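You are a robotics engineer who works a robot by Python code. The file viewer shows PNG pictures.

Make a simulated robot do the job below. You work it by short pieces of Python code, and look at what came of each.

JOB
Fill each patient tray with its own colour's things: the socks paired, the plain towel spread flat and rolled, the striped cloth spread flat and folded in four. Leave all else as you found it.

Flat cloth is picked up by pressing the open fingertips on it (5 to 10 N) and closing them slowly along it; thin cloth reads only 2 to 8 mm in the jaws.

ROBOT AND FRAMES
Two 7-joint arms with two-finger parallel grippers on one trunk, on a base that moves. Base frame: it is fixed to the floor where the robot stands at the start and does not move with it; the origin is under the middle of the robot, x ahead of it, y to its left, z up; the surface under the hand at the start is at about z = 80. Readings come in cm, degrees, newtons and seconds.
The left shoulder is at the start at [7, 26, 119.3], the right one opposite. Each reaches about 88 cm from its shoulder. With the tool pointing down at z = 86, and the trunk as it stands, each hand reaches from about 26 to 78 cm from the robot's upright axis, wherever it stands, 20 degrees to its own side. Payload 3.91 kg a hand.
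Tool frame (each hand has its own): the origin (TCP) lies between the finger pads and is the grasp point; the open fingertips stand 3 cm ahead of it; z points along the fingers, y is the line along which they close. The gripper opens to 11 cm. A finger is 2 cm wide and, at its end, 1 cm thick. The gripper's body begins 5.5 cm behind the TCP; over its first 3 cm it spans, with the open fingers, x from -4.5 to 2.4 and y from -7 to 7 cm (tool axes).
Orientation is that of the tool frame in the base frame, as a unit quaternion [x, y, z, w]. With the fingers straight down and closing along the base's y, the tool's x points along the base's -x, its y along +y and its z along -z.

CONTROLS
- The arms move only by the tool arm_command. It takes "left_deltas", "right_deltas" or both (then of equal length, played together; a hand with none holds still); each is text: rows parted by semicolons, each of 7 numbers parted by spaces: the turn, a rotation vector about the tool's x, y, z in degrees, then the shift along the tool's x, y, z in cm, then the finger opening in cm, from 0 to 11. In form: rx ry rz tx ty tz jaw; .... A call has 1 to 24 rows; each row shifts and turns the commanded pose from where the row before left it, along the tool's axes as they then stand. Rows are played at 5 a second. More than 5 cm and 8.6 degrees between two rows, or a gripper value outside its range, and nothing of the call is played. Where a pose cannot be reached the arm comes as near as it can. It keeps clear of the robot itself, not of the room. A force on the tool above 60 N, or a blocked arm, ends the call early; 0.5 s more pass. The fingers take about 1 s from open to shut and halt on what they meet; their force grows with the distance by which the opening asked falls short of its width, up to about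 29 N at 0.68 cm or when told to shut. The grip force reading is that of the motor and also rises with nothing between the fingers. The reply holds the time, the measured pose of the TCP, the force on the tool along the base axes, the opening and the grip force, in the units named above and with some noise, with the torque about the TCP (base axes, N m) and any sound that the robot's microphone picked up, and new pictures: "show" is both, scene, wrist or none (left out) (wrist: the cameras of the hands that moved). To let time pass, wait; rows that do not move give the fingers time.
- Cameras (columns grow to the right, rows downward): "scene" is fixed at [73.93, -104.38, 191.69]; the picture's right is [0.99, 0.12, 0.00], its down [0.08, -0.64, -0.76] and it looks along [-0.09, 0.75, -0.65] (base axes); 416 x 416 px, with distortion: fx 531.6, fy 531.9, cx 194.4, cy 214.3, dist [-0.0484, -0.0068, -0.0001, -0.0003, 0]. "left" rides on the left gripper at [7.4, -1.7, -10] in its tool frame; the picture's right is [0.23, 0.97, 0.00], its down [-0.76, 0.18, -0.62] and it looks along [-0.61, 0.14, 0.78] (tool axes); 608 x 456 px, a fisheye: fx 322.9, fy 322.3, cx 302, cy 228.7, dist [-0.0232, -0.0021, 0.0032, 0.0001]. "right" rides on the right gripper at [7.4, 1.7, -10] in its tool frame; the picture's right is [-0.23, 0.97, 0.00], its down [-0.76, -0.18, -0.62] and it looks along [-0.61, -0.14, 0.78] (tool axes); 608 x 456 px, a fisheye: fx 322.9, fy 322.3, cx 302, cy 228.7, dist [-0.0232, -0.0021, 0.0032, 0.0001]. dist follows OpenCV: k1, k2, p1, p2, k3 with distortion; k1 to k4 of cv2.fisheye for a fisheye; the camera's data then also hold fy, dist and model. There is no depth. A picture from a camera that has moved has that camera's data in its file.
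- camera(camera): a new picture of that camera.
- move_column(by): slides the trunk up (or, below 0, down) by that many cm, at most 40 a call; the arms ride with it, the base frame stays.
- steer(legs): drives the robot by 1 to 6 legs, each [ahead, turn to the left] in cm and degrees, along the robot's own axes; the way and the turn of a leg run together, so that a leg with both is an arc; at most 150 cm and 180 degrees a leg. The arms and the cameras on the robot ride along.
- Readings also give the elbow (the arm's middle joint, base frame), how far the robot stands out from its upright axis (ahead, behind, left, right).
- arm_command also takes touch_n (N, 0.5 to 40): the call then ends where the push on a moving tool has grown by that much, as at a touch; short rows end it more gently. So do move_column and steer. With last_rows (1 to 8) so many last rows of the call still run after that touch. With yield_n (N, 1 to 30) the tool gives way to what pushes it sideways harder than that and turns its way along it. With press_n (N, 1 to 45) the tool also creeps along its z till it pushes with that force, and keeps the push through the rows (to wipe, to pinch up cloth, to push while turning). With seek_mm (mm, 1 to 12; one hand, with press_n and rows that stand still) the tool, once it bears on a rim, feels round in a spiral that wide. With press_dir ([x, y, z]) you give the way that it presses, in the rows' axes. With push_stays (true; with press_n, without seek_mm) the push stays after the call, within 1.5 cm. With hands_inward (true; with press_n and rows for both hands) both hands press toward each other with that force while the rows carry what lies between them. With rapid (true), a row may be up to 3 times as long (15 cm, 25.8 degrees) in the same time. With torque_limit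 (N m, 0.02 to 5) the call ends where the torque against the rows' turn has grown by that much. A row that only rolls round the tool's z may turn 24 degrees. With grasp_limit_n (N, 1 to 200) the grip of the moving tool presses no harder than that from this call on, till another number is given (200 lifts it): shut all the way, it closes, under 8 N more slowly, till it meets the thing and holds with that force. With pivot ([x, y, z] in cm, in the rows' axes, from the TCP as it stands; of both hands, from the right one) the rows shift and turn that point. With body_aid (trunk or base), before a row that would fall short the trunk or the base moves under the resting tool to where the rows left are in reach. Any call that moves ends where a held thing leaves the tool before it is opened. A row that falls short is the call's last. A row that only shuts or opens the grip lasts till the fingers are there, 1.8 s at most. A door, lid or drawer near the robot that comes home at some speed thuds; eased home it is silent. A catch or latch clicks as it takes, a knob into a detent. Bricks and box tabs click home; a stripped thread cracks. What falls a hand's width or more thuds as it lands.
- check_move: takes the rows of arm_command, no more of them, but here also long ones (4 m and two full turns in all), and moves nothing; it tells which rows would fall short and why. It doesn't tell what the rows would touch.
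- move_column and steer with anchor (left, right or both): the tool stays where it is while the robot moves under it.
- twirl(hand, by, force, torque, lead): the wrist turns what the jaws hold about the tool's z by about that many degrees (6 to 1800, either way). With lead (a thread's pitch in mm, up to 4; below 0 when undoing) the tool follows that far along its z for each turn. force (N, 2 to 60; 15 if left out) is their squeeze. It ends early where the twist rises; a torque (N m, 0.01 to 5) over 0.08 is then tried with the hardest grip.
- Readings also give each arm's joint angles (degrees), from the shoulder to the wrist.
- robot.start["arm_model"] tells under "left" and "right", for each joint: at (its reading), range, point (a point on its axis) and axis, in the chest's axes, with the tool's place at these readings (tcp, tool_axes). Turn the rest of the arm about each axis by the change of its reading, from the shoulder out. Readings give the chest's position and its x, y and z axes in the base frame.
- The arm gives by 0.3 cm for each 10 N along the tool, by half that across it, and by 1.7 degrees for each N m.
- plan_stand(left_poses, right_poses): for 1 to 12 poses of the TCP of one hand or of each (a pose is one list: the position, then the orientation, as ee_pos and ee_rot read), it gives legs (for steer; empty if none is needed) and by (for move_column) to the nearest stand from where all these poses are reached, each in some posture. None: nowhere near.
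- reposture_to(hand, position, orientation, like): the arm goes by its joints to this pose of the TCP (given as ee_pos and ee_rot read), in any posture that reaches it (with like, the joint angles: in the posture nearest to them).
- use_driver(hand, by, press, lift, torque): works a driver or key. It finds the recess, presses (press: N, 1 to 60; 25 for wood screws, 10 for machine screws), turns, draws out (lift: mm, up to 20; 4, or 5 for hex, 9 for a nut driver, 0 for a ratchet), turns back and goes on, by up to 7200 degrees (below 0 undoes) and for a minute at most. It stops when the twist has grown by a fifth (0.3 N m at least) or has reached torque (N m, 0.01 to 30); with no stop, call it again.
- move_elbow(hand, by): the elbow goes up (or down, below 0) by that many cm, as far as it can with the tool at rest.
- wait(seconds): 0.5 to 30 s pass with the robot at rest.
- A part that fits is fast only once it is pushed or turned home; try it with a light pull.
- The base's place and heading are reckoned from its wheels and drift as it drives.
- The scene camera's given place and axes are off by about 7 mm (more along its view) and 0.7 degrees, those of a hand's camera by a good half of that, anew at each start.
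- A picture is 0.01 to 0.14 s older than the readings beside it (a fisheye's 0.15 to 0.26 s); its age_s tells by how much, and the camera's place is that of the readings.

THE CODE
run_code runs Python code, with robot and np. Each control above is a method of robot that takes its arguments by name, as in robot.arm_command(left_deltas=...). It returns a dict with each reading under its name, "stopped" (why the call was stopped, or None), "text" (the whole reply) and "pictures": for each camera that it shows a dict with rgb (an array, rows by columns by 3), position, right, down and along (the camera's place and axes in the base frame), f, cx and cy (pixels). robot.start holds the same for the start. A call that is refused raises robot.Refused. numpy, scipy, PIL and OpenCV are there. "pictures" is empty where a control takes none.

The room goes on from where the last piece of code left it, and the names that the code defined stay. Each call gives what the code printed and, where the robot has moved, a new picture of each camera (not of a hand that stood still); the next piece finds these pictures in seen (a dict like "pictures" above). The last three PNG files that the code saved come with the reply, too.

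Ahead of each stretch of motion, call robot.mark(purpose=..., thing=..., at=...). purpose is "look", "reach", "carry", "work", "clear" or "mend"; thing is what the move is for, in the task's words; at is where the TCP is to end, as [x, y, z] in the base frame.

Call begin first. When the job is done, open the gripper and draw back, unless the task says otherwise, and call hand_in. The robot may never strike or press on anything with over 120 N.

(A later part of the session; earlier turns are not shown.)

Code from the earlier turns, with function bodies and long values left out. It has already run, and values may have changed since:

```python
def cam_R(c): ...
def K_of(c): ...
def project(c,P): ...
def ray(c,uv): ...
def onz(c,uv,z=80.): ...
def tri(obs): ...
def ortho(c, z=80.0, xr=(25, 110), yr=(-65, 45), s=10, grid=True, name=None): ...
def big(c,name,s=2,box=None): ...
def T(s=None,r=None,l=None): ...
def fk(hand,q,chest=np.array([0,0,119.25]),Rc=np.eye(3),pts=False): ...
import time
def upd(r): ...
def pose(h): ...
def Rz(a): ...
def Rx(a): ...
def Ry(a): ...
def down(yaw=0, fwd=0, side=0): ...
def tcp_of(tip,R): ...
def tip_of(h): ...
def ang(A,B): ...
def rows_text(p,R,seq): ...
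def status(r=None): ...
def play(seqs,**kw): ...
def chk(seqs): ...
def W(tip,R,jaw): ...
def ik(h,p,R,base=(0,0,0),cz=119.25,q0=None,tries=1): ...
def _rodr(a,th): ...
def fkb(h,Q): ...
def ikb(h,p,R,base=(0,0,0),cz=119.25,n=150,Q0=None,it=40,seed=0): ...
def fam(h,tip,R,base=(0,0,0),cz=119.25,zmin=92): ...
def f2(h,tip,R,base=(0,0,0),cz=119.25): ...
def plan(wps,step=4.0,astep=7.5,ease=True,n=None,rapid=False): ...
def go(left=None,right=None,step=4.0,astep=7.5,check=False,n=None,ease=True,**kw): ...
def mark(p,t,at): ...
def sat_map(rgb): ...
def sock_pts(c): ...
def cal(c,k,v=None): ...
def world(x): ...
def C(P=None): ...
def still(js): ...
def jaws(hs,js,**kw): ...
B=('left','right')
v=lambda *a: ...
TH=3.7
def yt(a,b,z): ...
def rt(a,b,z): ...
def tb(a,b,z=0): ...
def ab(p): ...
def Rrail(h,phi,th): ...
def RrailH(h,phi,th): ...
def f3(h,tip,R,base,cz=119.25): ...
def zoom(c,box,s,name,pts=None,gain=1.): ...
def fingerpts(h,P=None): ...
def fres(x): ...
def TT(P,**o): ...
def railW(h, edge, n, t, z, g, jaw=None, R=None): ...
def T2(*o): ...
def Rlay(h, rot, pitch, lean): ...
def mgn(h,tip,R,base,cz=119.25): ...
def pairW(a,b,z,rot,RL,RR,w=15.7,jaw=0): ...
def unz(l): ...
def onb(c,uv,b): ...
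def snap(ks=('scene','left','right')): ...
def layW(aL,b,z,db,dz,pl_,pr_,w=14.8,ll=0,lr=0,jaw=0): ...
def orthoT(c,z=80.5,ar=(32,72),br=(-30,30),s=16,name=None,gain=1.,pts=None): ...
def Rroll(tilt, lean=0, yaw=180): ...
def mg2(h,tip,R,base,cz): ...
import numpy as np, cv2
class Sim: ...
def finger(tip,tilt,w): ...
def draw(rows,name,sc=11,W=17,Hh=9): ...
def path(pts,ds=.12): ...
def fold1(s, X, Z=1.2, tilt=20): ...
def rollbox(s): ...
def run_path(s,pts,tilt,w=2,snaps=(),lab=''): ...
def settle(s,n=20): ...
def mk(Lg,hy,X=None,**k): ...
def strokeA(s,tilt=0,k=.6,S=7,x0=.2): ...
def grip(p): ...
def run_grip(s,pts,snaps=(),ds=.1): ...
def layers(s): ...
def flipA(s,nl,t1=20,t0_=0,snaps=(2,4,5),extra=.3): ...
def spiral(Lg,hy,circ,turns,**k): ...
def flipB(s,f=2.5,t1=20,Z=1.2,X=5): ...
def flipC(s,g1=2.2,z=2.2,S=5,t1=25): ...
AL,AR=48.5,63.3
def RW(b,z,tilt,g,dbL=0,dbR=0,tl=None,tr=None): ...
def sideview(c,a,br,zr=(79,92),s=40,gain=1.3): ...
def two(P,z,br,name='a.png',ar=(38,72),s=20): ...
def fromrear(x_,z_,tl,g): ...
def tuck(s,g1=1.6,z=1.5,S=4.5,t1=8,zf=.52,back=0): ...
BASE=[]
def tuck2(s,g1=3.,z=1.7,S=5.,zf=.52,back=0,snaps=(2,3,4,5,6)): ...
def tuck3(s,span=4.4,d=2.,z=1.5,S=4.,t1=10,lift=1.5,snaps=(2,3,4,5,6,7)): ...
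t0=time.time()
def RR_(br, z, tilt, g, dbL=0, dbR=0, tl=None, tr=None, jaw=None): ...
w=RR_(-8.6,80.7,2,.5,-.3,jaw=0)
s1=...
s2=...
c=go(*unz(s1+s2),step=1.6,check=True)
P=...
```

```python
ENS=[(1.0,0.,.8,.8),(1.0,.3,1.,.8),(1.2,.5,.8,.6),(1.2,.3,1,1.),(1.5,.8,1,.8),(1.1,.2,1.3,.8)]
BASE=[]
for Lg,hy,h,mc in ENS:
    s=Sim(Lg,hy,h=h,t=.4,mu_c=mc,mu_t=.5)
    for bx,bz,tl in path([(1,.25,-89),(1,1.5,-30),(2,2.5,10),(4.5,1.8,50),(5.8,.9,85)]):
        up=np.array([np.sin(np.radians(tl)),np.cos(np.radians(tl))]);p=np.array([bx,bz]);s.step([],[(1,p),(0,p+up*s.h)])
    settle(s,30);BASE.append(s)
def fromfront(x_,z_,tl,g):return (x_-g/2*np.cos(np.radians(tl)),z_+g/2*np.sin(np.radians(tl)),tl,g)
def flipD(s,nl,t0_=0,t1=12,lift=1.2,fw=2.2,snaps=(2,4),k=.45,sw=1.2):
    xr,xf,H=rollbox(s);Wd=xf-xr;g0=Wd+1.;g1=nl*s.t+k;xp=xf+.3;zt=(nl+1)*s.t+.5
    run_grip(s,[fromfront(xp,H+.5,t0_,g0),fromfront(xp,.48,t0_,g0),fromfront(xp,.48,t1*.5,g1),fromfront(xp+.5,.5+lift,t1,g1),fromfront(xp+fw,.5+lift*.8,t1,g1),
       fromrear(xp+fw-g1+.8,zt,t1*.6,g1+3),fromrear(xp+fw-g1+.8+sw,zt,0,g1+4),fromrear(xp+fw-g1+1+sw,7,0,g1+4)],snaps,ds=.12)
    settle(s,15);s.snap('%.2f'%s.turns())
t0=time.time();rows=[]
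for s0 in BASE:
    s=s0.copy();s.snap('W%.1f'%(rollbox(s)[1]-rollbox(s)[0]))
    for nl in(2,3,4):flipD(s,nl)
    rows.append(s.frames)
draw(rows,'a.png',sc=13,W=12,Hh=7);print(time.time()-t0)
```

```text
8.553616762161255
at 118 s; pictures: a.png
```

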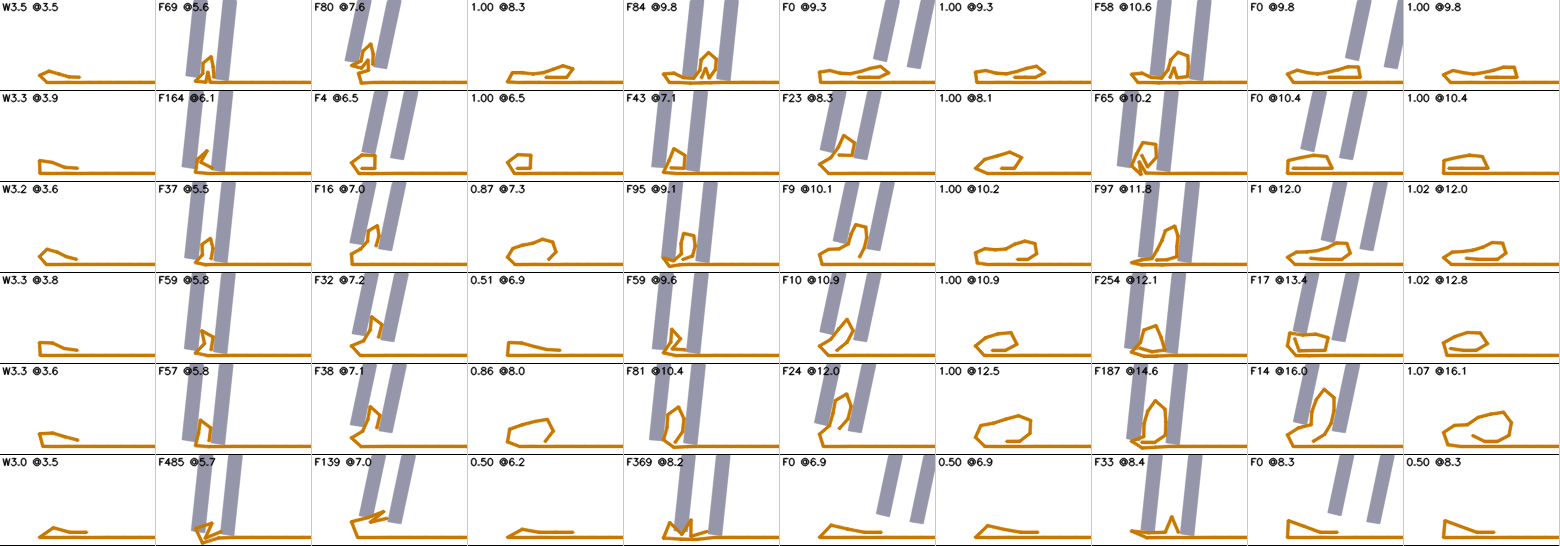

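```python
def tiltrange(h,a,b,lean,base,cz):
    ok=[t for t in(-45,-35,-25,-15,0,15,25,35) if mg2(h,tb(a,b,82),Rroll(t,lean),base,cz)>=4]
    return (min(ok),max(ok)) if ok else None
t0=time.time()
for cz in(119.25,138):
  for bx in(10.6,2):
    for hd in(-8.6,-20):
        base=(bx,0,hd)
        print(cz,base,'| L',{(b,ln):tiltrange('left',48.5,b,ln,base,cz) for b in(-16,-8) for ln in(10,35)},'| R',{(b,ln):tiltrange('right',62.5,b,ln,base,cz) for b in(-16,-8) for ln in(0,20)})
print(time.time()-t0)
```

```text
119.25 (10.6, 0, -8.6) | L {(-16, 10): (0, 35), (-16, 35): (35, 35), (-8, 10): (-15, 35), (-8, 35): (25, 35)} | R {(-16, 0): (-45, 15), (-16, 20): (-45, 25), (-8, 0): (-45, 0), (-8, 20): (-45, 15)}
119.25 (10.6, 0, -20) | L {(-16, 10): (-15, 35), (-16, 35): (35, 35), (-8, 10): (-25, 35), (-8, 35): (25, 25)} | R {(-16, 0): (-45, 0), (-16, 20): (-45, 15), (-8, 0): (-45, -15), (-8, 20): (-45, 0)}
119.25 (2, 0, -8.6) | L {(-16, 10): (0, 35), (-16, 35): (15, 35), (-8, 10): (-15, 35), (-8, 35): (0, 35)} | R {(-16, 0): (-45, 35), (-16, 20): (-45, 25), (-8, 0): (-45, -15), (-8, 20): (-45, 0)}
119.25 (2, 0, -20) | L {(-16, 10): (-15, 35), (-16, 35): (0, 35), (-8, 10): (-25, 35), (-8, 35): (0, 35)} | R {(-16, 0): (-45, -25), (-16, 20): (-45, 0), (-8, 0): (-45, -45), (-8, 20): (-45, -15)}
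138 (10.6, 0, -8.6) | L {(-16, 10): (-15, 35), (-16, 35): (-25, 35), (-8, 10): (-15, 35), (-8, 35): (-25, 25)} | R {(-16, 0): (-45, 35), (-16, 20): (-45, 35), (-8, 0): (-45, 0), (-8, 20): (-45, 35)}
138 (10.6, 0, -20) | L {(-16, 10): (-15, 35), (-16, 35): (-15, 35), (-8, 10): (-25, 35), (-8, 35): (-15, 25)} | R {(-16, 0): (-45, -15), (-16, 20): (-45, 25), (-8, 0): (-35, -35), (-8, 20): (-45, 0)}
138 (2, 0, -8.6) | L {(-16, 10): (-15, 35), (-16, 35): (-25, 35), (-8, 10): (-35, 35), (-8, 35): (-45, 35)} | R {(-16, 0): None, (-16, 20): (-45, 25), (-8, 0): None, (-8, 20): (-45, 15)}
138 (2, 0, -20) | L {(-16, 10): (-35, 35), (-16, 35): (-35, 35), (-8, 10): (-45, 35), (-8, 35): (-25, 35)} | R {(-16, 0): None, (-16, 20): (-35, -15), (-8, 0): None, (-8, 20): None}
14.344865322113037
at 118 s; pictures: none, as the robot has not moved
```

```python
def flipE(s,nl,t0_=-25,t1=20,bite=2.6,snaps=(2,3,4),k=.1,ex=0.):
    xr,xf,H=rollbox(s);Wd=xf-xr;zf=nl*s.t*.95;xp=xr+bite;g0=(bite+.5)/np.cos(np.radians(t0_));g1=nl*s.t+k
    t0_=-np.degrees(np.arctan2(zf-.25,bite+.5)) if t0_==0 else t0_
    g0=(bite+.5)/np.cos(np.radians(t0_));f=max(Wd-bite,.5);zt=(nl+1)*s.t+.6
    run_grip(s,[fromfront(xp,H+1.5,t0_,g0),fromfront(xp,zf,t0_,g0),fromfront(xp,zf,t0_,g1),fromfront(xf-.2,.5+f+.4,0,g1),fromfront(xf+f*.8+.3+ex,nl*s.t*.6+.7,t1,g1),
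       fromrear(xf+f*.8+.8-g1+ex,zt+.3,t1*.6,g1+3),fromrear(xf+f*.8+2.4-g1+ex,zt,0,g1+4),fromrear(xf+f*.8+2.6-g1+ex,7,0,g1+4)],snaps,ds=.12)
    settle(s,15);s.snap('%.2f'%s.turns())
t0=time.time()
for nm,kw in(('a.png',dict(t0_=0,bite=2.2)),):
  rows=[]
  for s0 in BASE:
    s=s0.copy();s.snap('W%.1f'%(rollbox(s)[1]-rollbox(s)[0]))
    for nl in(2,3,4):flipE(s,nl,**kw)
    rows.append(s.frames)
  draw(rows,nm,sc=12,W=10,Hh=7);print(time.time()-t0)
```

```text
6.665968894958496
at 118 s; pictures: a.png
```

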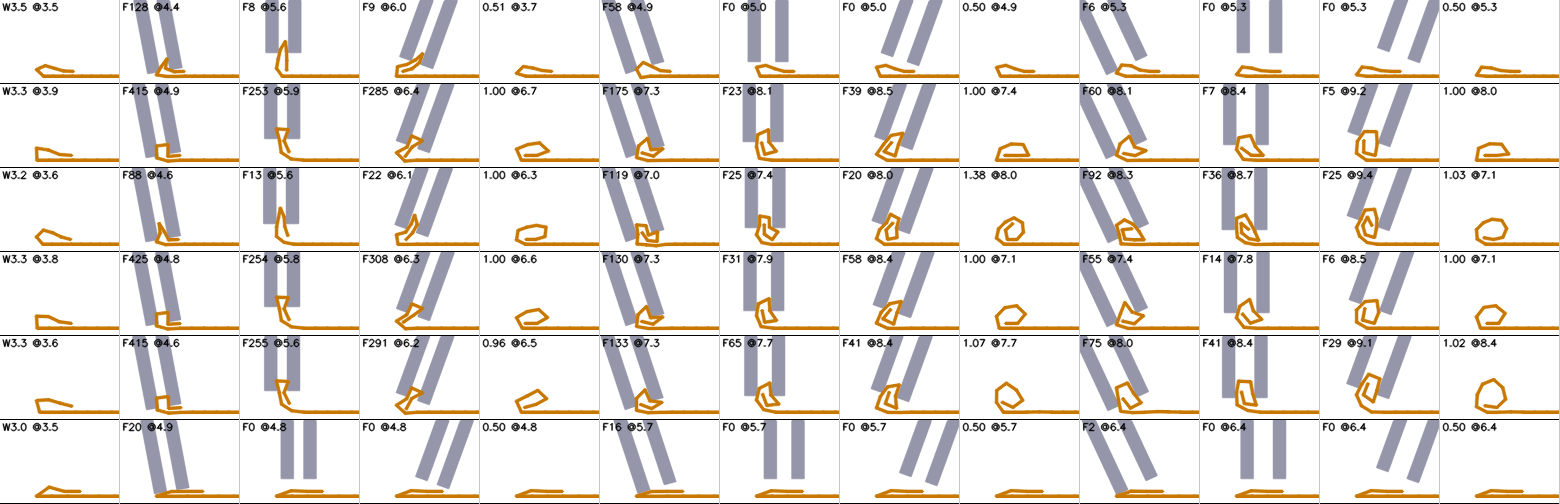

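```python
ONE=[]
for s0 in BASE[:5]:
    s=s0.copy();flipE(s,2,0,bite=2.2,ex=1.0);s.frames=[];ONE.append(s)
def strokeB(s,w=1,tilt=0,a0=.15,z0=.55,z1=.8,S=2.2,snaps=(.25,.55,.8)):
    xr,xf,H=rollbox(s);Wd=xf-xr;x0=xr+a0*Wd-w/2
    run_path(s,[(x0-.5,H+.2),(x0,z0*H),(x0+.35*S*Wd,z1*H),(x0+S*Wd*.8,z1*H),(x0+S*Wd,z1*H*.95),(x0+S*Wd+.3,H+1)],tilt,w,snaps)
    settle(s,12);s.snap('%.2f'%s.turns())
t0=time.time()
for nm,kw in(('a.png',dict(z1=.8)),('b.png',dict(z1=.65,w=2))):
  rows=[]
  for s0 in ONE:
    s=s0.copy();s.snap('%.2f'%s.turns())
    for i in range(3):strokeB(s,**kw)
    rows.append(s.frames)
  draw(rows,nm,sc=12,W=10,Hh=7)
print(time.time()-t0)
```

```text
12.759731769561768
at 118 s; pictures: a.png, b.png
```

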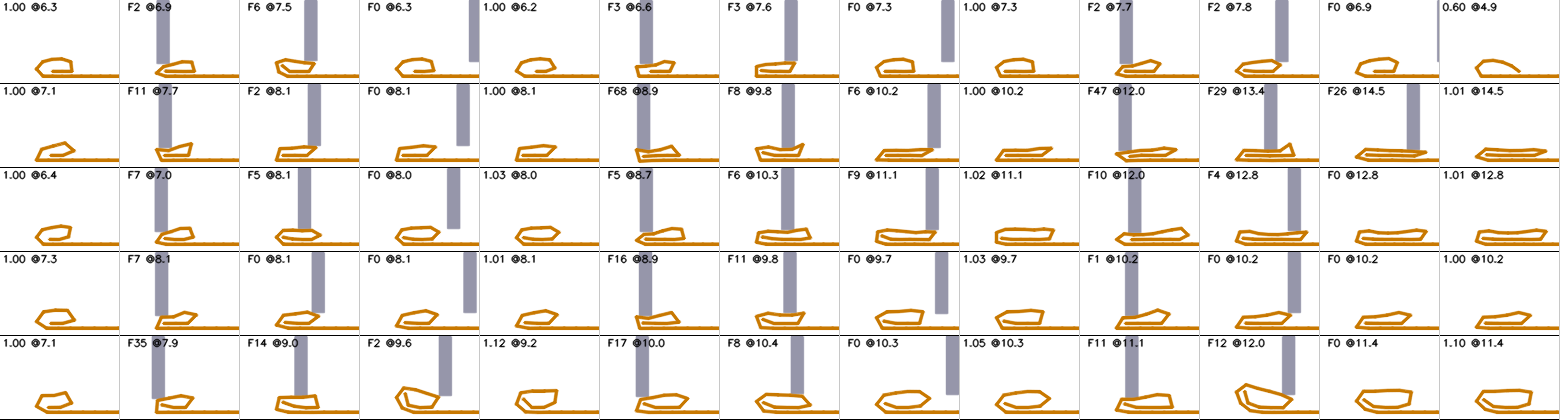

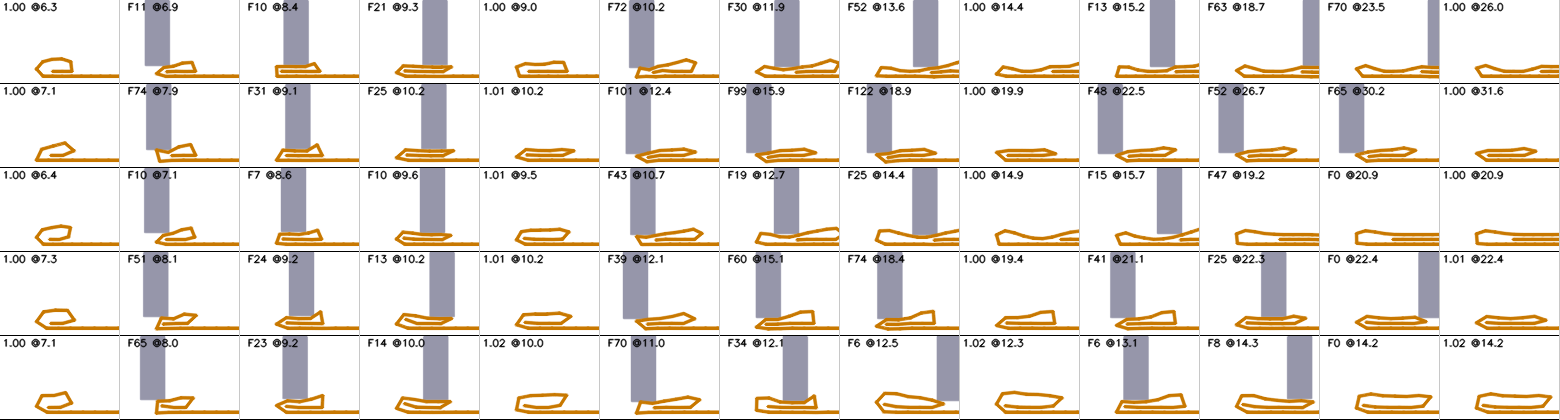

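```python
def turnT(s,t0_=-30,t1=55,ov=1.0,adv=.9,snaps=(1,2,4,5),sq=1.0,lift=.5,sweep=0):
    xr,xf,H=rollbox(s);Wd=xf-xr;nl=int(round(2*s.turns()))+1;g1=nl*s.t*sq+.1
    r0=np.radians(t0_);u=np.array([np.cos(r0),-np.sin(r0)]);d=np.array([-np.sin(r0),-np.cos(r0)])
    k=np.flatnonzero(s.x[:,1]>s.t*1.2).max();pts=s.x[:k+1];pu=pts@u;g0=pu.max()-pu.min()+s.t+.8
    c=u*(pu.max()+pu.min())/2;zlow=.12;lam=((c[1]-(g0/2+.8)*u[1])-zlow)/-d[1];c0=c+d*lam
    c1=c0+u*0
    zc=lambda t,g:(g/2+.8)*abs(np.sin(np.radians(t)))+.55
    X=adv*np.radians(t1-t0_)*(Wd+H)/4
    pts=[(*(c0-d*4),t0_,g0),(*c0,t0_,g0),(*c1,t0_,g1),(c1[0]+X*.3,max(c1[1],1)+lift,t0_+(t1-t0_)*.45,g1),(c1[0]+X*.6,zc(t1,g1),t1,g1)]
    r1=np.radians(t1);u1=np.array([np.cos(r1),-np.sin(r1)]);d1=np.array([-np.sin(r1),-np.cos(r1)]);e=np.array(pts[-1][:2])
    pts+=[(*(e-u1*.6-d1*.3),t1,g1+1.2),(*(e-u1*.9-d1*3.5),t1,g1+1.8),(*(e-u1*.9-d1*4+[0,4]),t1,g1+2)]
    run_grip(s,pts,snaps,ds=.12);settle(s,15);s.snap('%.2f'%s.turns())
t0=time.time()
for nm,kw in(('a.png',dict()),):
  rows=[]
  for s0 in ONE:
    s=s0.copy();s.snap('%.2f'%s.turns())
    for i in range(3):turnT(s,snaps=(2,4,5),**kw)
    rows.append(s.frames)
  draw(rows,nm,sc=12,W=10,Hh=7)
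print(time.time()-t0)
```

```text
5.23641300201416
at 118 s; pictures: a.png
```

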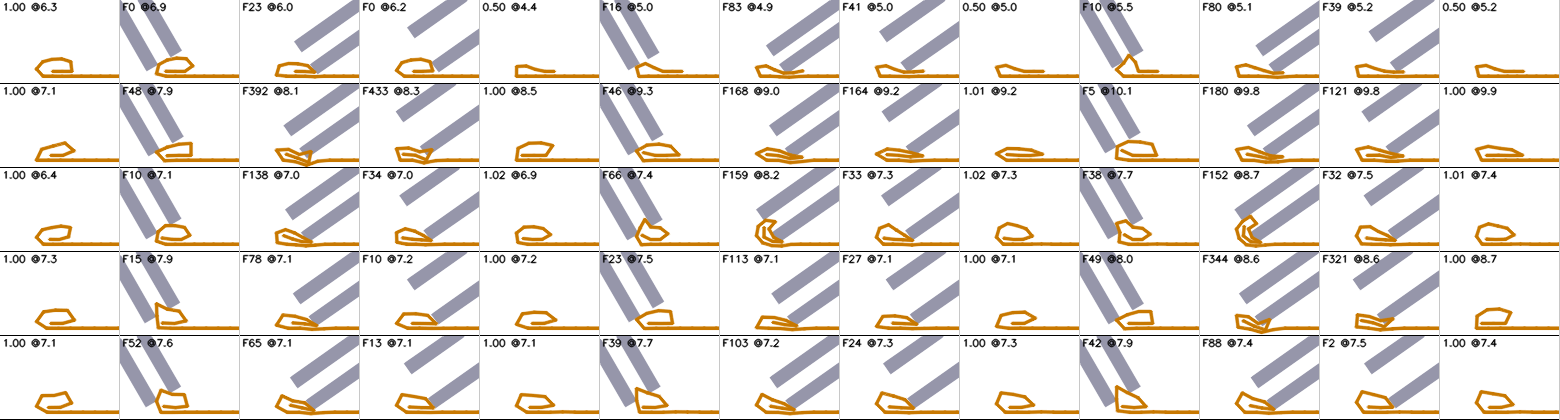

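```python
def flipF(s,t1=20,bite=2.4,ex=0.3,snaps=(2,3,4),k=.05,tex=0,zup=.5):
    xr,xf,H=rollbox(s);Wd=xf-xr;nl=int(round(2*s.turns()))+1;zf=nl*s.t*.93;xp=xr+bite;g1=2*nl*s.t*.75+k
    t0_=-np.degrees(np.arctan2(zf-.25,bite+.4));g0=(bite+.4)/np.cos(np.radians(t0_));f=max(Wd-bite,.5);zt=(nl+1)*s.t+zup
    xe=xf+f+ex
    run_grip(s,[fromfront(xp,H+1.5,t0_,g0),fromfront(xp,zf,t0_,g0),fromfront(xp,zf,t0_,g1),fromfront(xf+.3,zf+f+.3,0,g1),fromrear(xe,zt+.5,t1,g1),
       fromrear(xe+.6,zt+.3,t1*.6,g1+2.5),fromrear(xe+1.6,zt+.2,0,g1+3.5),fromrear(xe+1.8,7,0,g1+3.5)],snaps,ds=.12)
    settle(s,15);b=rollbox(s);s.snap('%.2f W%.1f'%(s.turns(),b[1]-b[0]))
t0=time.time()
for nm,kw in(('a.png',dict()),):
  rows=[]
  for s0 in BASE[:5]:
    s=s0.copy();s.snap('W%.1f'%(rollbox(s)[1]-rollbox(s)[0]))
    for i in range(4):flipF(s,snaps=(2,4),bite=2.2+.25*i,**kw)
    rows.append(s.frames)
  draw(rows,nm,sc=12,W=10,Hh=7);print(time.time()-t0)
```

```text
9.942356824874878
at 118 s; pictures: a.png
```

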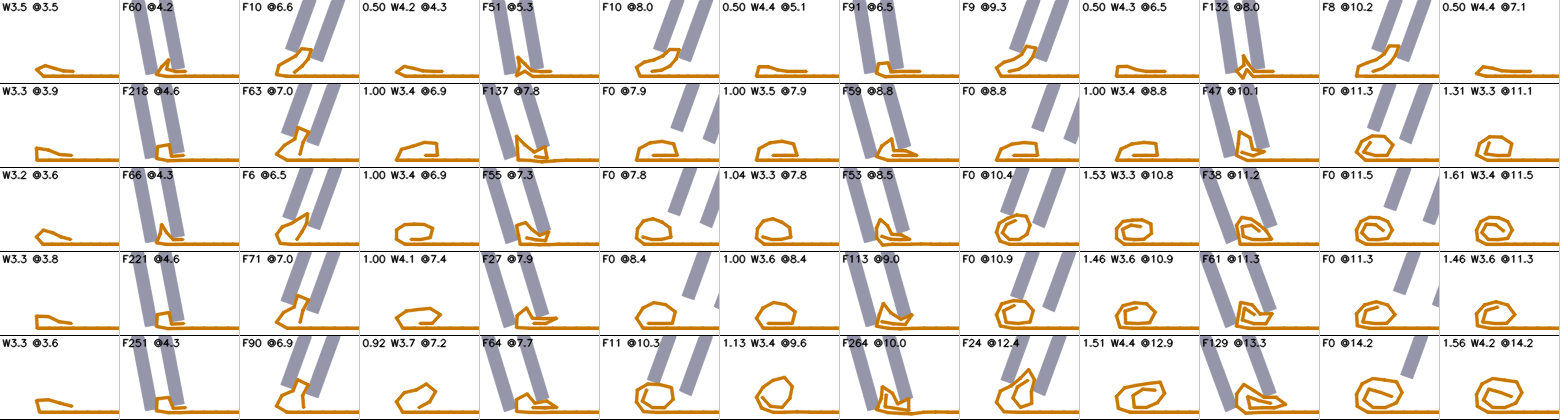

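```python
LEAN=[10,-5]
def GP(ref,b,z,g,tl,tr,dbL=0,jaw=None):
    # ref=-1: (b,z) is the rear finger's inner tip edge, +1: the front finger's
    o=[]
    for A,ln,db,t in((AL,LEAN[0],dbL,tl),(AR,LEAN[1],0,tr)):
        o.append(W(tb(A,b+db-ref*g/2*np.cos(np.radians(t)),z+ref*g/2*np.sin(np.radians(t))),Rroll(t,ln),g if jaw is None else jaw))
    return tuple(o)
def pinch_front(xp,zf,g0,g1,tl,tr,dbL=0,press=4,nhold=4):
    jaws(B,[g0]*nhold,press_n=press)
    a=GP(1,xp,zf,g0,tl,tr,dbL);b=GP(1,xp,zf,g1,tl,tr,dbL,jaw=0)
    w=[[(pose(h)[0]+b[i][0]-a[i][0],pose(h)[1],0)] for i,h in enumerate(B)]
    go(w[0],w[1],n=5,ease=False,press_n=press);status()
xp=-15.2
s0=[GP(1,xp,82.5,2.9,-4,-6,-.1),GP(1,xp,80.95,2.9,-4,-6,-.1)]
c=go(*unz(s0),step=2,check=True)
if 'every row' in c['text']:
    mark('work','yellow towel',s0[-1][0][0]);go(*unz(s0),step=2)
    pinch_front(xp,80.8,2.9,.8,-4,-6,-.1)
    P=snap();zoom(P['right'],(180,40,400,300),4,'b.png',None,1.3);zoom(P['left'],(180,40,400,300),4,'c.png',None,1.7);
```

```text
4 rows; every row is in reach
left tip [ 49.42 -12.58  80.76] gap 0.87 F [-0.5, -1.4, 3.7] gripF 11.5 q [95.2, -21.5, -117.0, 94.2, -70.1, -3.0, 37.0]
right tip [ 64.13 -11.46  80.65] gap 0.44 F [0.1, -1.0, 4.1] gripF 29.1 q [91.1, 2.1, -115.0, 72.4, -63.4, 15.9, -30.0]
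t 122.5 stopped None base [10.76, 0.3, -8.6] chest z 119.44
at 123 s; pictures: scene, right, left, b.png, c.png
```

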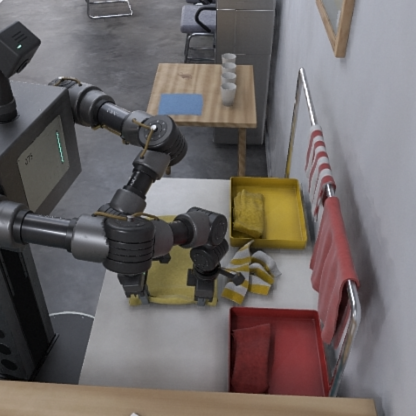

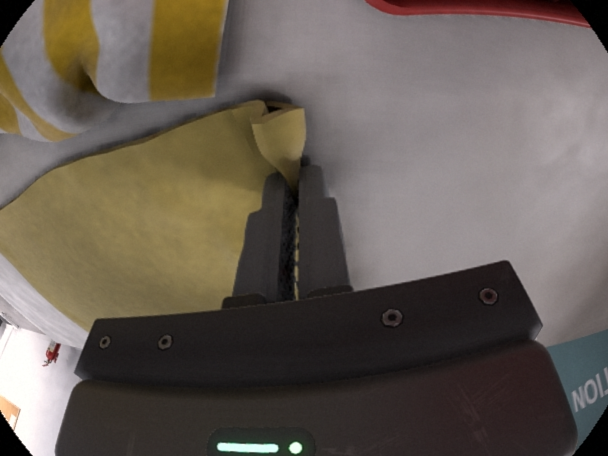

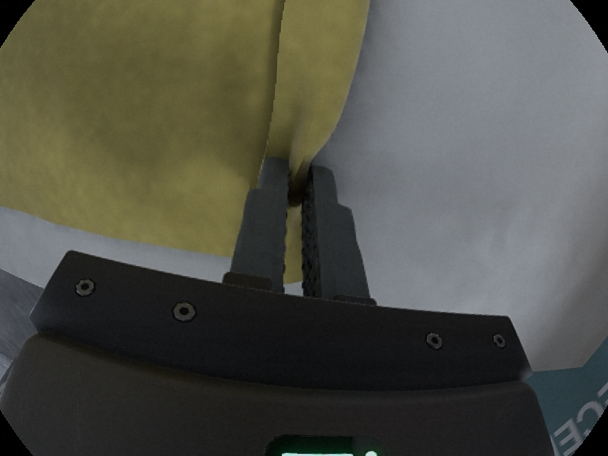

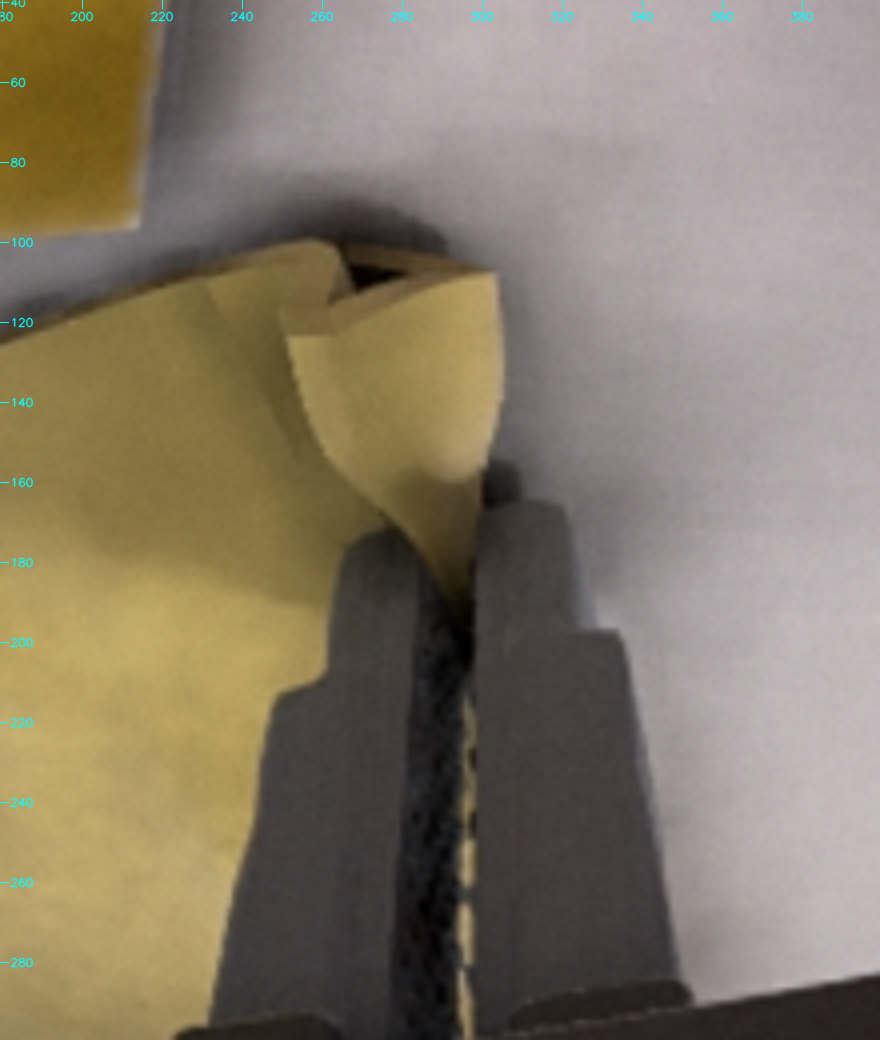

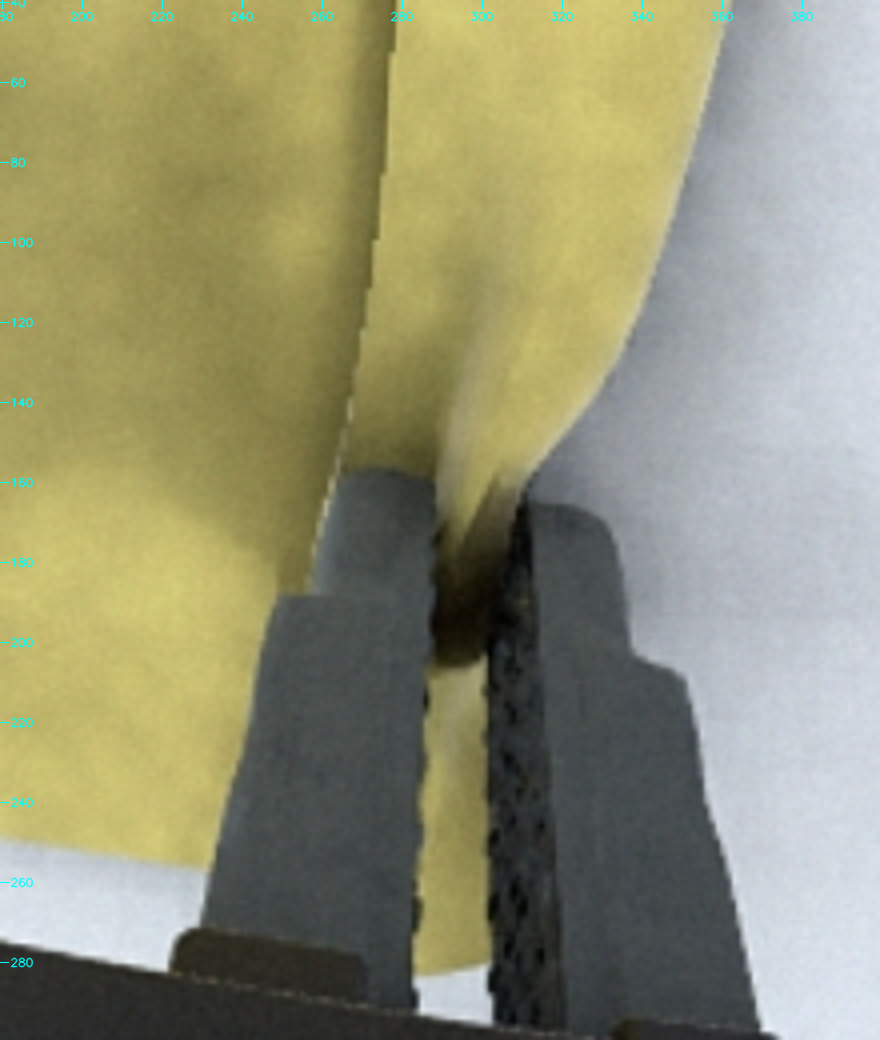

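```python
mark('mend','yellow towel',tb(AR,-16.5,86.5))
s=[GP(-1,-15.7,81.5,2.2,0,0),GP(-1,-14.9,81.7,3,0,3),GP(-1,-15.2,83.2,3,0,0),GP(-1,-17.8,83.6,2.4,0,-6)]
go(None,unz(s)[1],step=1.4);status()
P=snap();zoom(P['right'],(180,40,400,300),4,'b.png',None,1.3);two(P,81.1,(-24,0))
```

```text
left tip [ 49.42 -12.56  80.76] gap 0.87 F [-0.3, -1.1, 3.8] gripF 12.0 q [95.2, -21.6, -117.0, 94.1, -70.2, -2.9, 37.0]
right tip [ 64.18 -12.39  83.68] gap 2.44 F [0.5, 0.0, 0.3] gripF 0.0 q [94.1, 3.8, -113.3, 75.2, -66.1, 17.0, -29.5]
t 124.5 stopped None base [10.76, 0.3, -8.6] chest z 119.44
at 124 s; pictures: scene, right, b.png, a.png
```

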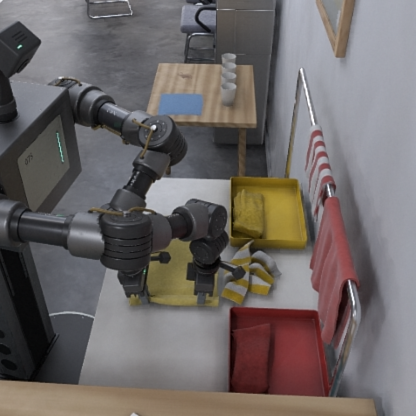

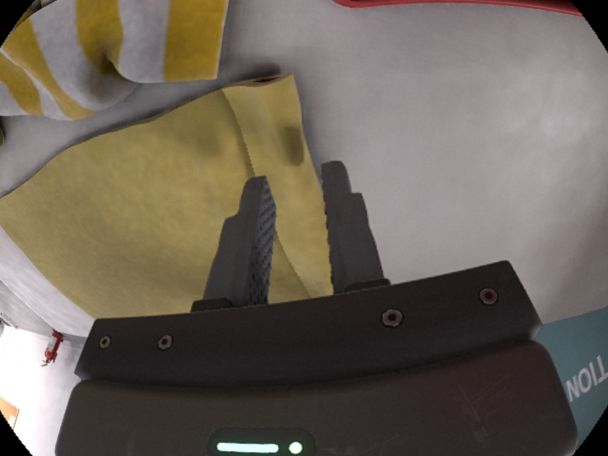

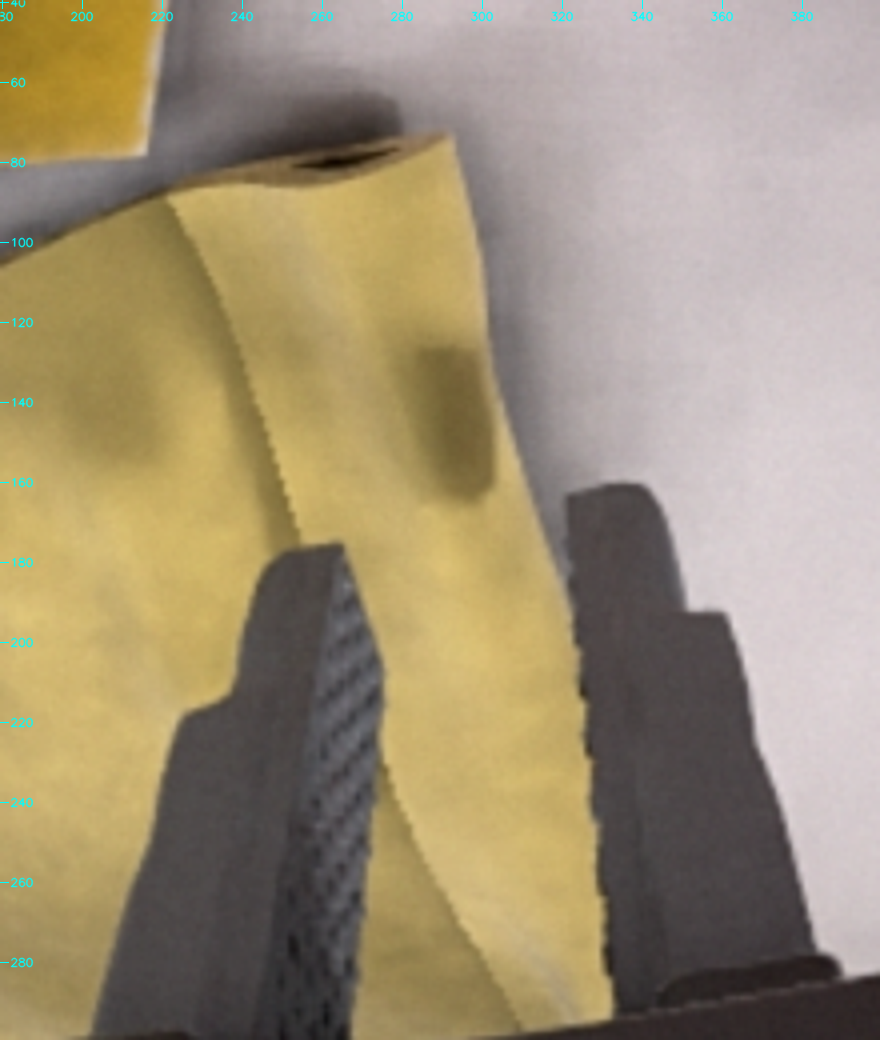

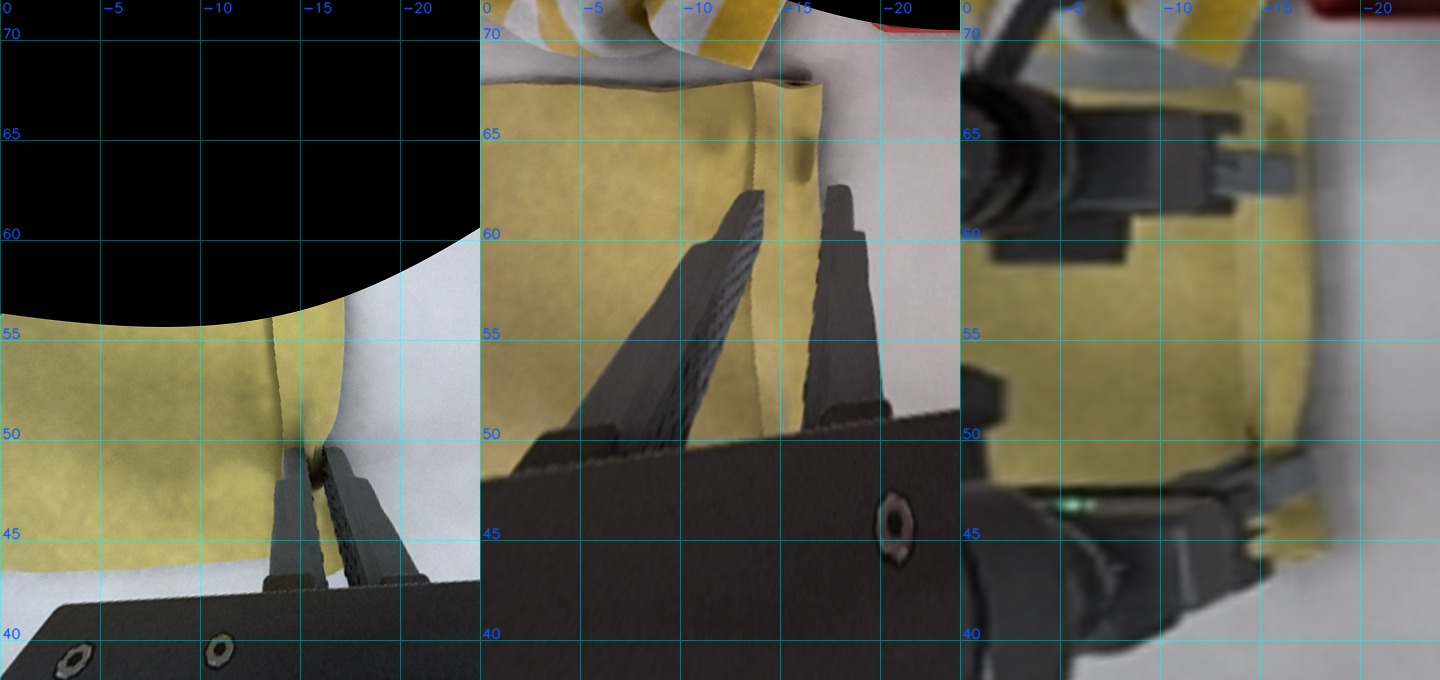

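```python
w=GP(1,-15.45,80.95,2.1,0,-7)[1]
mark('mend','yellow towel',w[0]);go(None,[w],step=1.5)
jaws(['right'],[2.1]*4,press_n=5);status()
jaws(['right'],[0],press_n=5);status()
P=snap();zoom(P['right'],(180,40,400,300),4,'b.png',None,1.3);
```

```text
left tip [ 49.41 -12.58  80.75] gap 0.87 F [-0.2, -0.4, 3.9] gripF 11.3 q [95.2, -21.6, -117.0, 94.1, -70.2, -2.9, 37.0]
right tip [ 64.27 -12.42  80.63] gap 2.15 F [0.5, -0.4, 2.4] gripF 0.0 q [90.7, 3.9, -114.2, 72.7, -63.5, 15.8, -31.2]
t 126.3 stopped None base [10.76, 0.3, -8.6] chest z 119.45
left tip [ 49.41 -12.58  80.75] gap 0.87 F [0.0, -0.5, 3.9] gripF 12.2 q [95.2, -21.6, -117.0, 94.1, -70.2, -3.0, 37.0]
right tip [ 64.27 -12.31  80.65] gap 0.0 F [0.3, 0.4, 4.7] gripF 20.6 q [90.6, 3.9, -114.2, 72.7, -63.4, 15.8, -31.2]
t 127.1 stopped None base [10.76, 0.3, -8.6] chest z 119.45
at 127 s; pictures: scene, right, b.png
```

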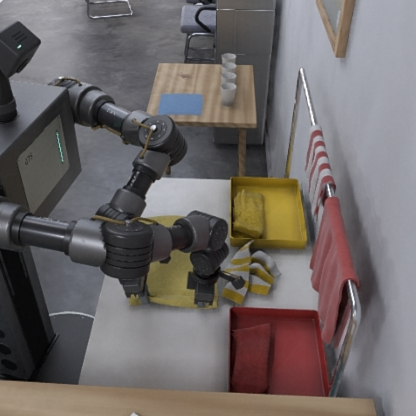

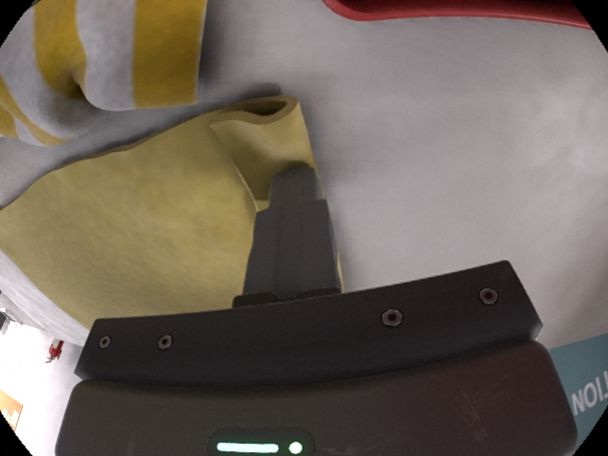

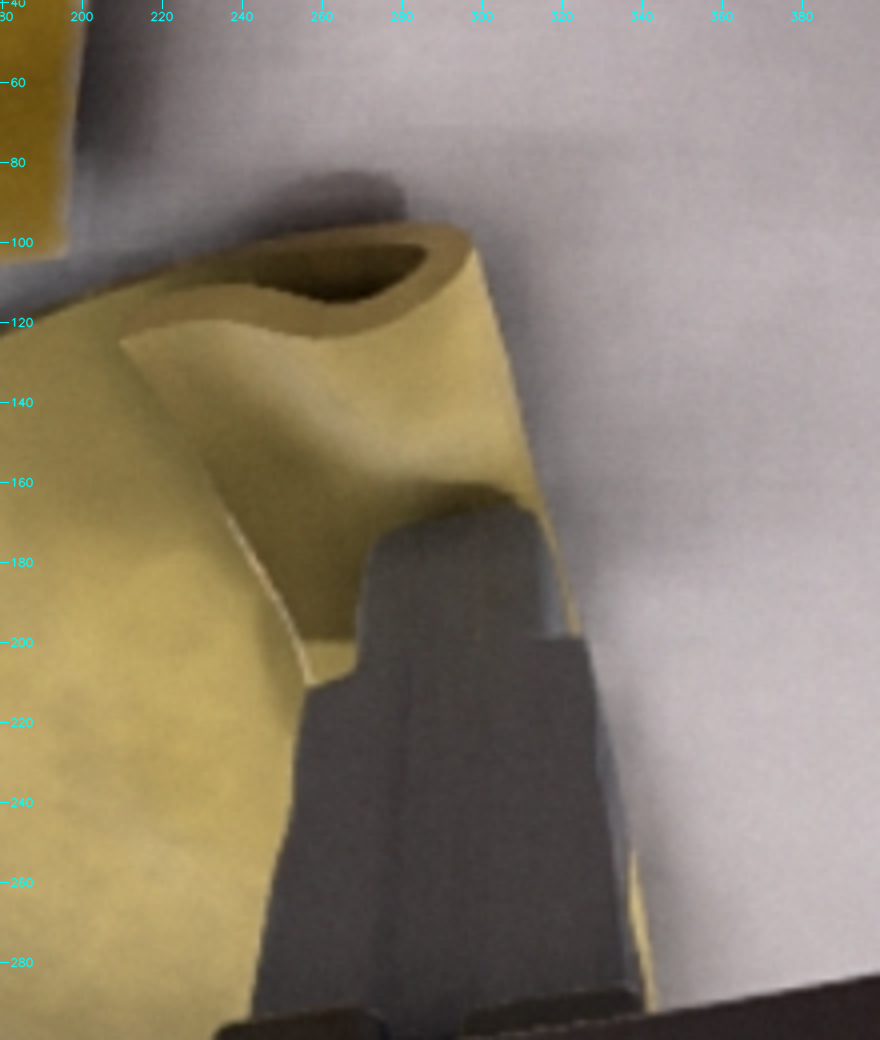

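```python
def Rspin(h,lam,spin,rot=0):
    # tools point at each other along b (turned by rot), dipping by lam; spin>0 rolls the top away from the robot; spin 0: camera up
    s=-1 if h=='left' else 1
    return Rz(TH+rot+s*90)@Ry(-(90-lam))@down(180)@Rz(s*spin)
for base,cz in(((10.8,0.3,6),119.3),((4,0,6),119.3)):
  for a_,z_,lam in((43,82,35),(50,93,12),(60,115,10)):
    for h,b_ in(('left',12.5),('right',-8.5)):
        R=Rspin(h,lam,0);Q,mg,E=ikb(h,tcp_of(tb(a_,b_,z_),R),R,base,cz,n=300)
        sel=(Q[:,2]<30)&(np.abs(Q[:,5])<100)&(Q[:,0]>-40) if len(Q) else []
        o=''
        if len(Q) and sel.any():
            Qs,Es=Q[sel],ab(E[sel]);k=np.argsort(Es[:,2]);k=k[np.linspace(0,len(k)-1,4).astype(int)]
            o=' '.join(f'{np.round(Qs[i]).astype(int).tolist()}e{np.round(Es[i]).astype(int).tolist()}' for i in k)
        print(base[0],a_,z_,lam,h,o)
```

```text
10.8 43 82 35 left [11, 35, -15, 127, -84, -4, -136]e[25, 47, 89] [26, 53, -50, 127, -52, -2, -135]e[28, 55, 98] [80, 52, -132, 128, -3, 0, -131]e[40, 55, 113] [88, 46, -147, 128, 8, 0, -130]e[43, 53, 116]
10.8 43 82 35 right [7, 31, -14, 131, -84, -10, -131]e[27, -45, 87] [25, 51, -53, 131, -48, -10, -131]e[32, -54, 97] [81, 48, -138, 131, 6, -10, -130]e[46, -52, 113] [85, 44, -147, 131, 13, -10, -130]e[48, -50, 114]
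10.8 50 93 12 left [17, 30, -3, 116, -84, 18, -138]e[29, 45, 89] [25, 49, -33, 118, -51, 24, -134]e[29, 54, 97] [77, 59, -116, 119, 2, 27, -124]e[37, 58, 113] [94, 49, -147, 119, 26, 26, -120]e[42, 54, 119]
10.8 50 93 12 right [13, 25, 1, 122, -84, 12, -134]e[30, -42, 87] [19, 45, -26, 123, -52, 16, -131]e[31, -52, 94] [71, 59, -110, 124, 2, 18, -125]e[40, -56, 111] [92, 49, -147, 124, 28, 17, -122]e[46, -52, 118]
10.8 60 115 10 left [54, 30, -9, 107, -84, 24, -113]e[44, 45, 102] [63, 48, -41, 110, -50, 33, -106]e[41, 53, 109] [102, 56, -107, 112, -1, 37, -93]e[39, 56, 123] [124, 45, -147, 111, 32, 36, -84]e[40, 52, 133]
10.8 60 115 10 right [51, 28, -4, 114, -84, 18, -107]e[47, -42, 100] [60, 48, -38, 116, -48, 25, -101]e[44, -52, 108] [103, 57, -107, 118, -1, 28, -92]e[43, -55, 124] [125, 47, -147, 117, 29, 27, -86]e[44, -52, 133]
4 43 82 35 left [21, 33, -20, 113, -84, -2, -140]e[24, 46, 90] [35, 48, -52, 116, -55, 4, -136]e[26, 53, 98] [83, 48, -128, 117, -6, 9, -126]e[35, 54, 114] [92, 41, -146, 117, 10, 8, -122]e[39, 51, 118]
4 43 82 35 right [17, 30, -17, 118, -84, -8, -136]e[25, -44, 89] [31, 47, -50, 120, -53, -3, -132]e[29, -51, 97] [80, 49, -126, 121, -4, 0, -124]e[39, -52, 113] [90, 40, -147, 121, 13, 0, -121]e[43, -48, 117]
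4 50 93 12 left [28, 29, -11, 100, -84, 18, -145]e[28, 44, 91] [38, 46, -43, 105, -51, 29, -136]e[28, 52, 99] [88, 49, -131, 107, 17, 33, -114]e[35, 54, 116] [95, 42, -147, 106, 33, 32, -109]e[38, 51, 119]
4 50 93 12 right [23, 25, -5, 107, -84, 12, -140]e[29, -41, 89] [32, 46, -39, 110, -48, 22, -133]e[30, -51, 97] [84, 51, -127, 112, 15, 25, -116]e[38, -53, 115] [94, 44, -147, 111, 33, 24, -112]e[42, -50, 119]
4 60 115 10 left [62, 28, -19, 87, -84, 26, -127]e[40, 44, 106] [77, 46, -63, 94, -39, 42, -109]e[37, 52, 115] [112, 43, -132, 96, 26, 44, -81]e[37, 51, 128] [118, 37, -147, 94, 44, 41, -73]e[38, 49, 132]
4 60 115 10 right [58, 27, -12, 95, -84, 19, -120]e[43, -42, 104] [71, 46, -52, 101, -43, 33, -107]e[40, -51, 112] [112, 47, -127, 102, 18, 36, -85]e[39, -51, 128] [120, 40, -147, 101, 38, 34, -77]e[40, -48, 132]
at 127 s; pictures: none, as the robot has not moved
```

```python
mark('mend','yellow towel',tb(44.6,-16,86))
wl=[W(tb(AL,-15.5,81.5),Rroll(0,10),2.2),W(tb(AL,-15.2,83.2),Rroll(0,10),3),W(tb(45,-15.9,84),Rroll(-2,4),5)]
wr=[W(tb(AR,-16.3,82),Rroll(-5,-5),0),W(tb(AR,-17,84.5),Rroll(-5,-5,190),1),W(tb(64.5,-21,88),Rroll(-5,-5,215),3)]
c=go(wl,wr,step=2,check=True)
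if 'every row' in c['text']:
    go(wl,wr,step=2);status();P=snap();two(P,81.0,(-24,0))
```

```text
7 rows; every row is in reach
left tip [ 45.94 -13.02  83.91] gap 5.04 F [-0.4, -0.3, 0.5] gripF 0.2 q [97.2, -18.8, -110.5, 99.9, -70.3, 1.3, 39.7]
right tip [ 65.68 -16.87  87.84] gap 3.0 F [0.5, 0.0, 0.2] gripF 0.0 q [101.6, 6.9, -119.5, 77.1, -63.0, 24.1, -65.3]
t 129.4 stopped None base [10.76, 0.3, -8.6] chest z 119.44
at 129 s; pictures: scene, right, left, a.png
```

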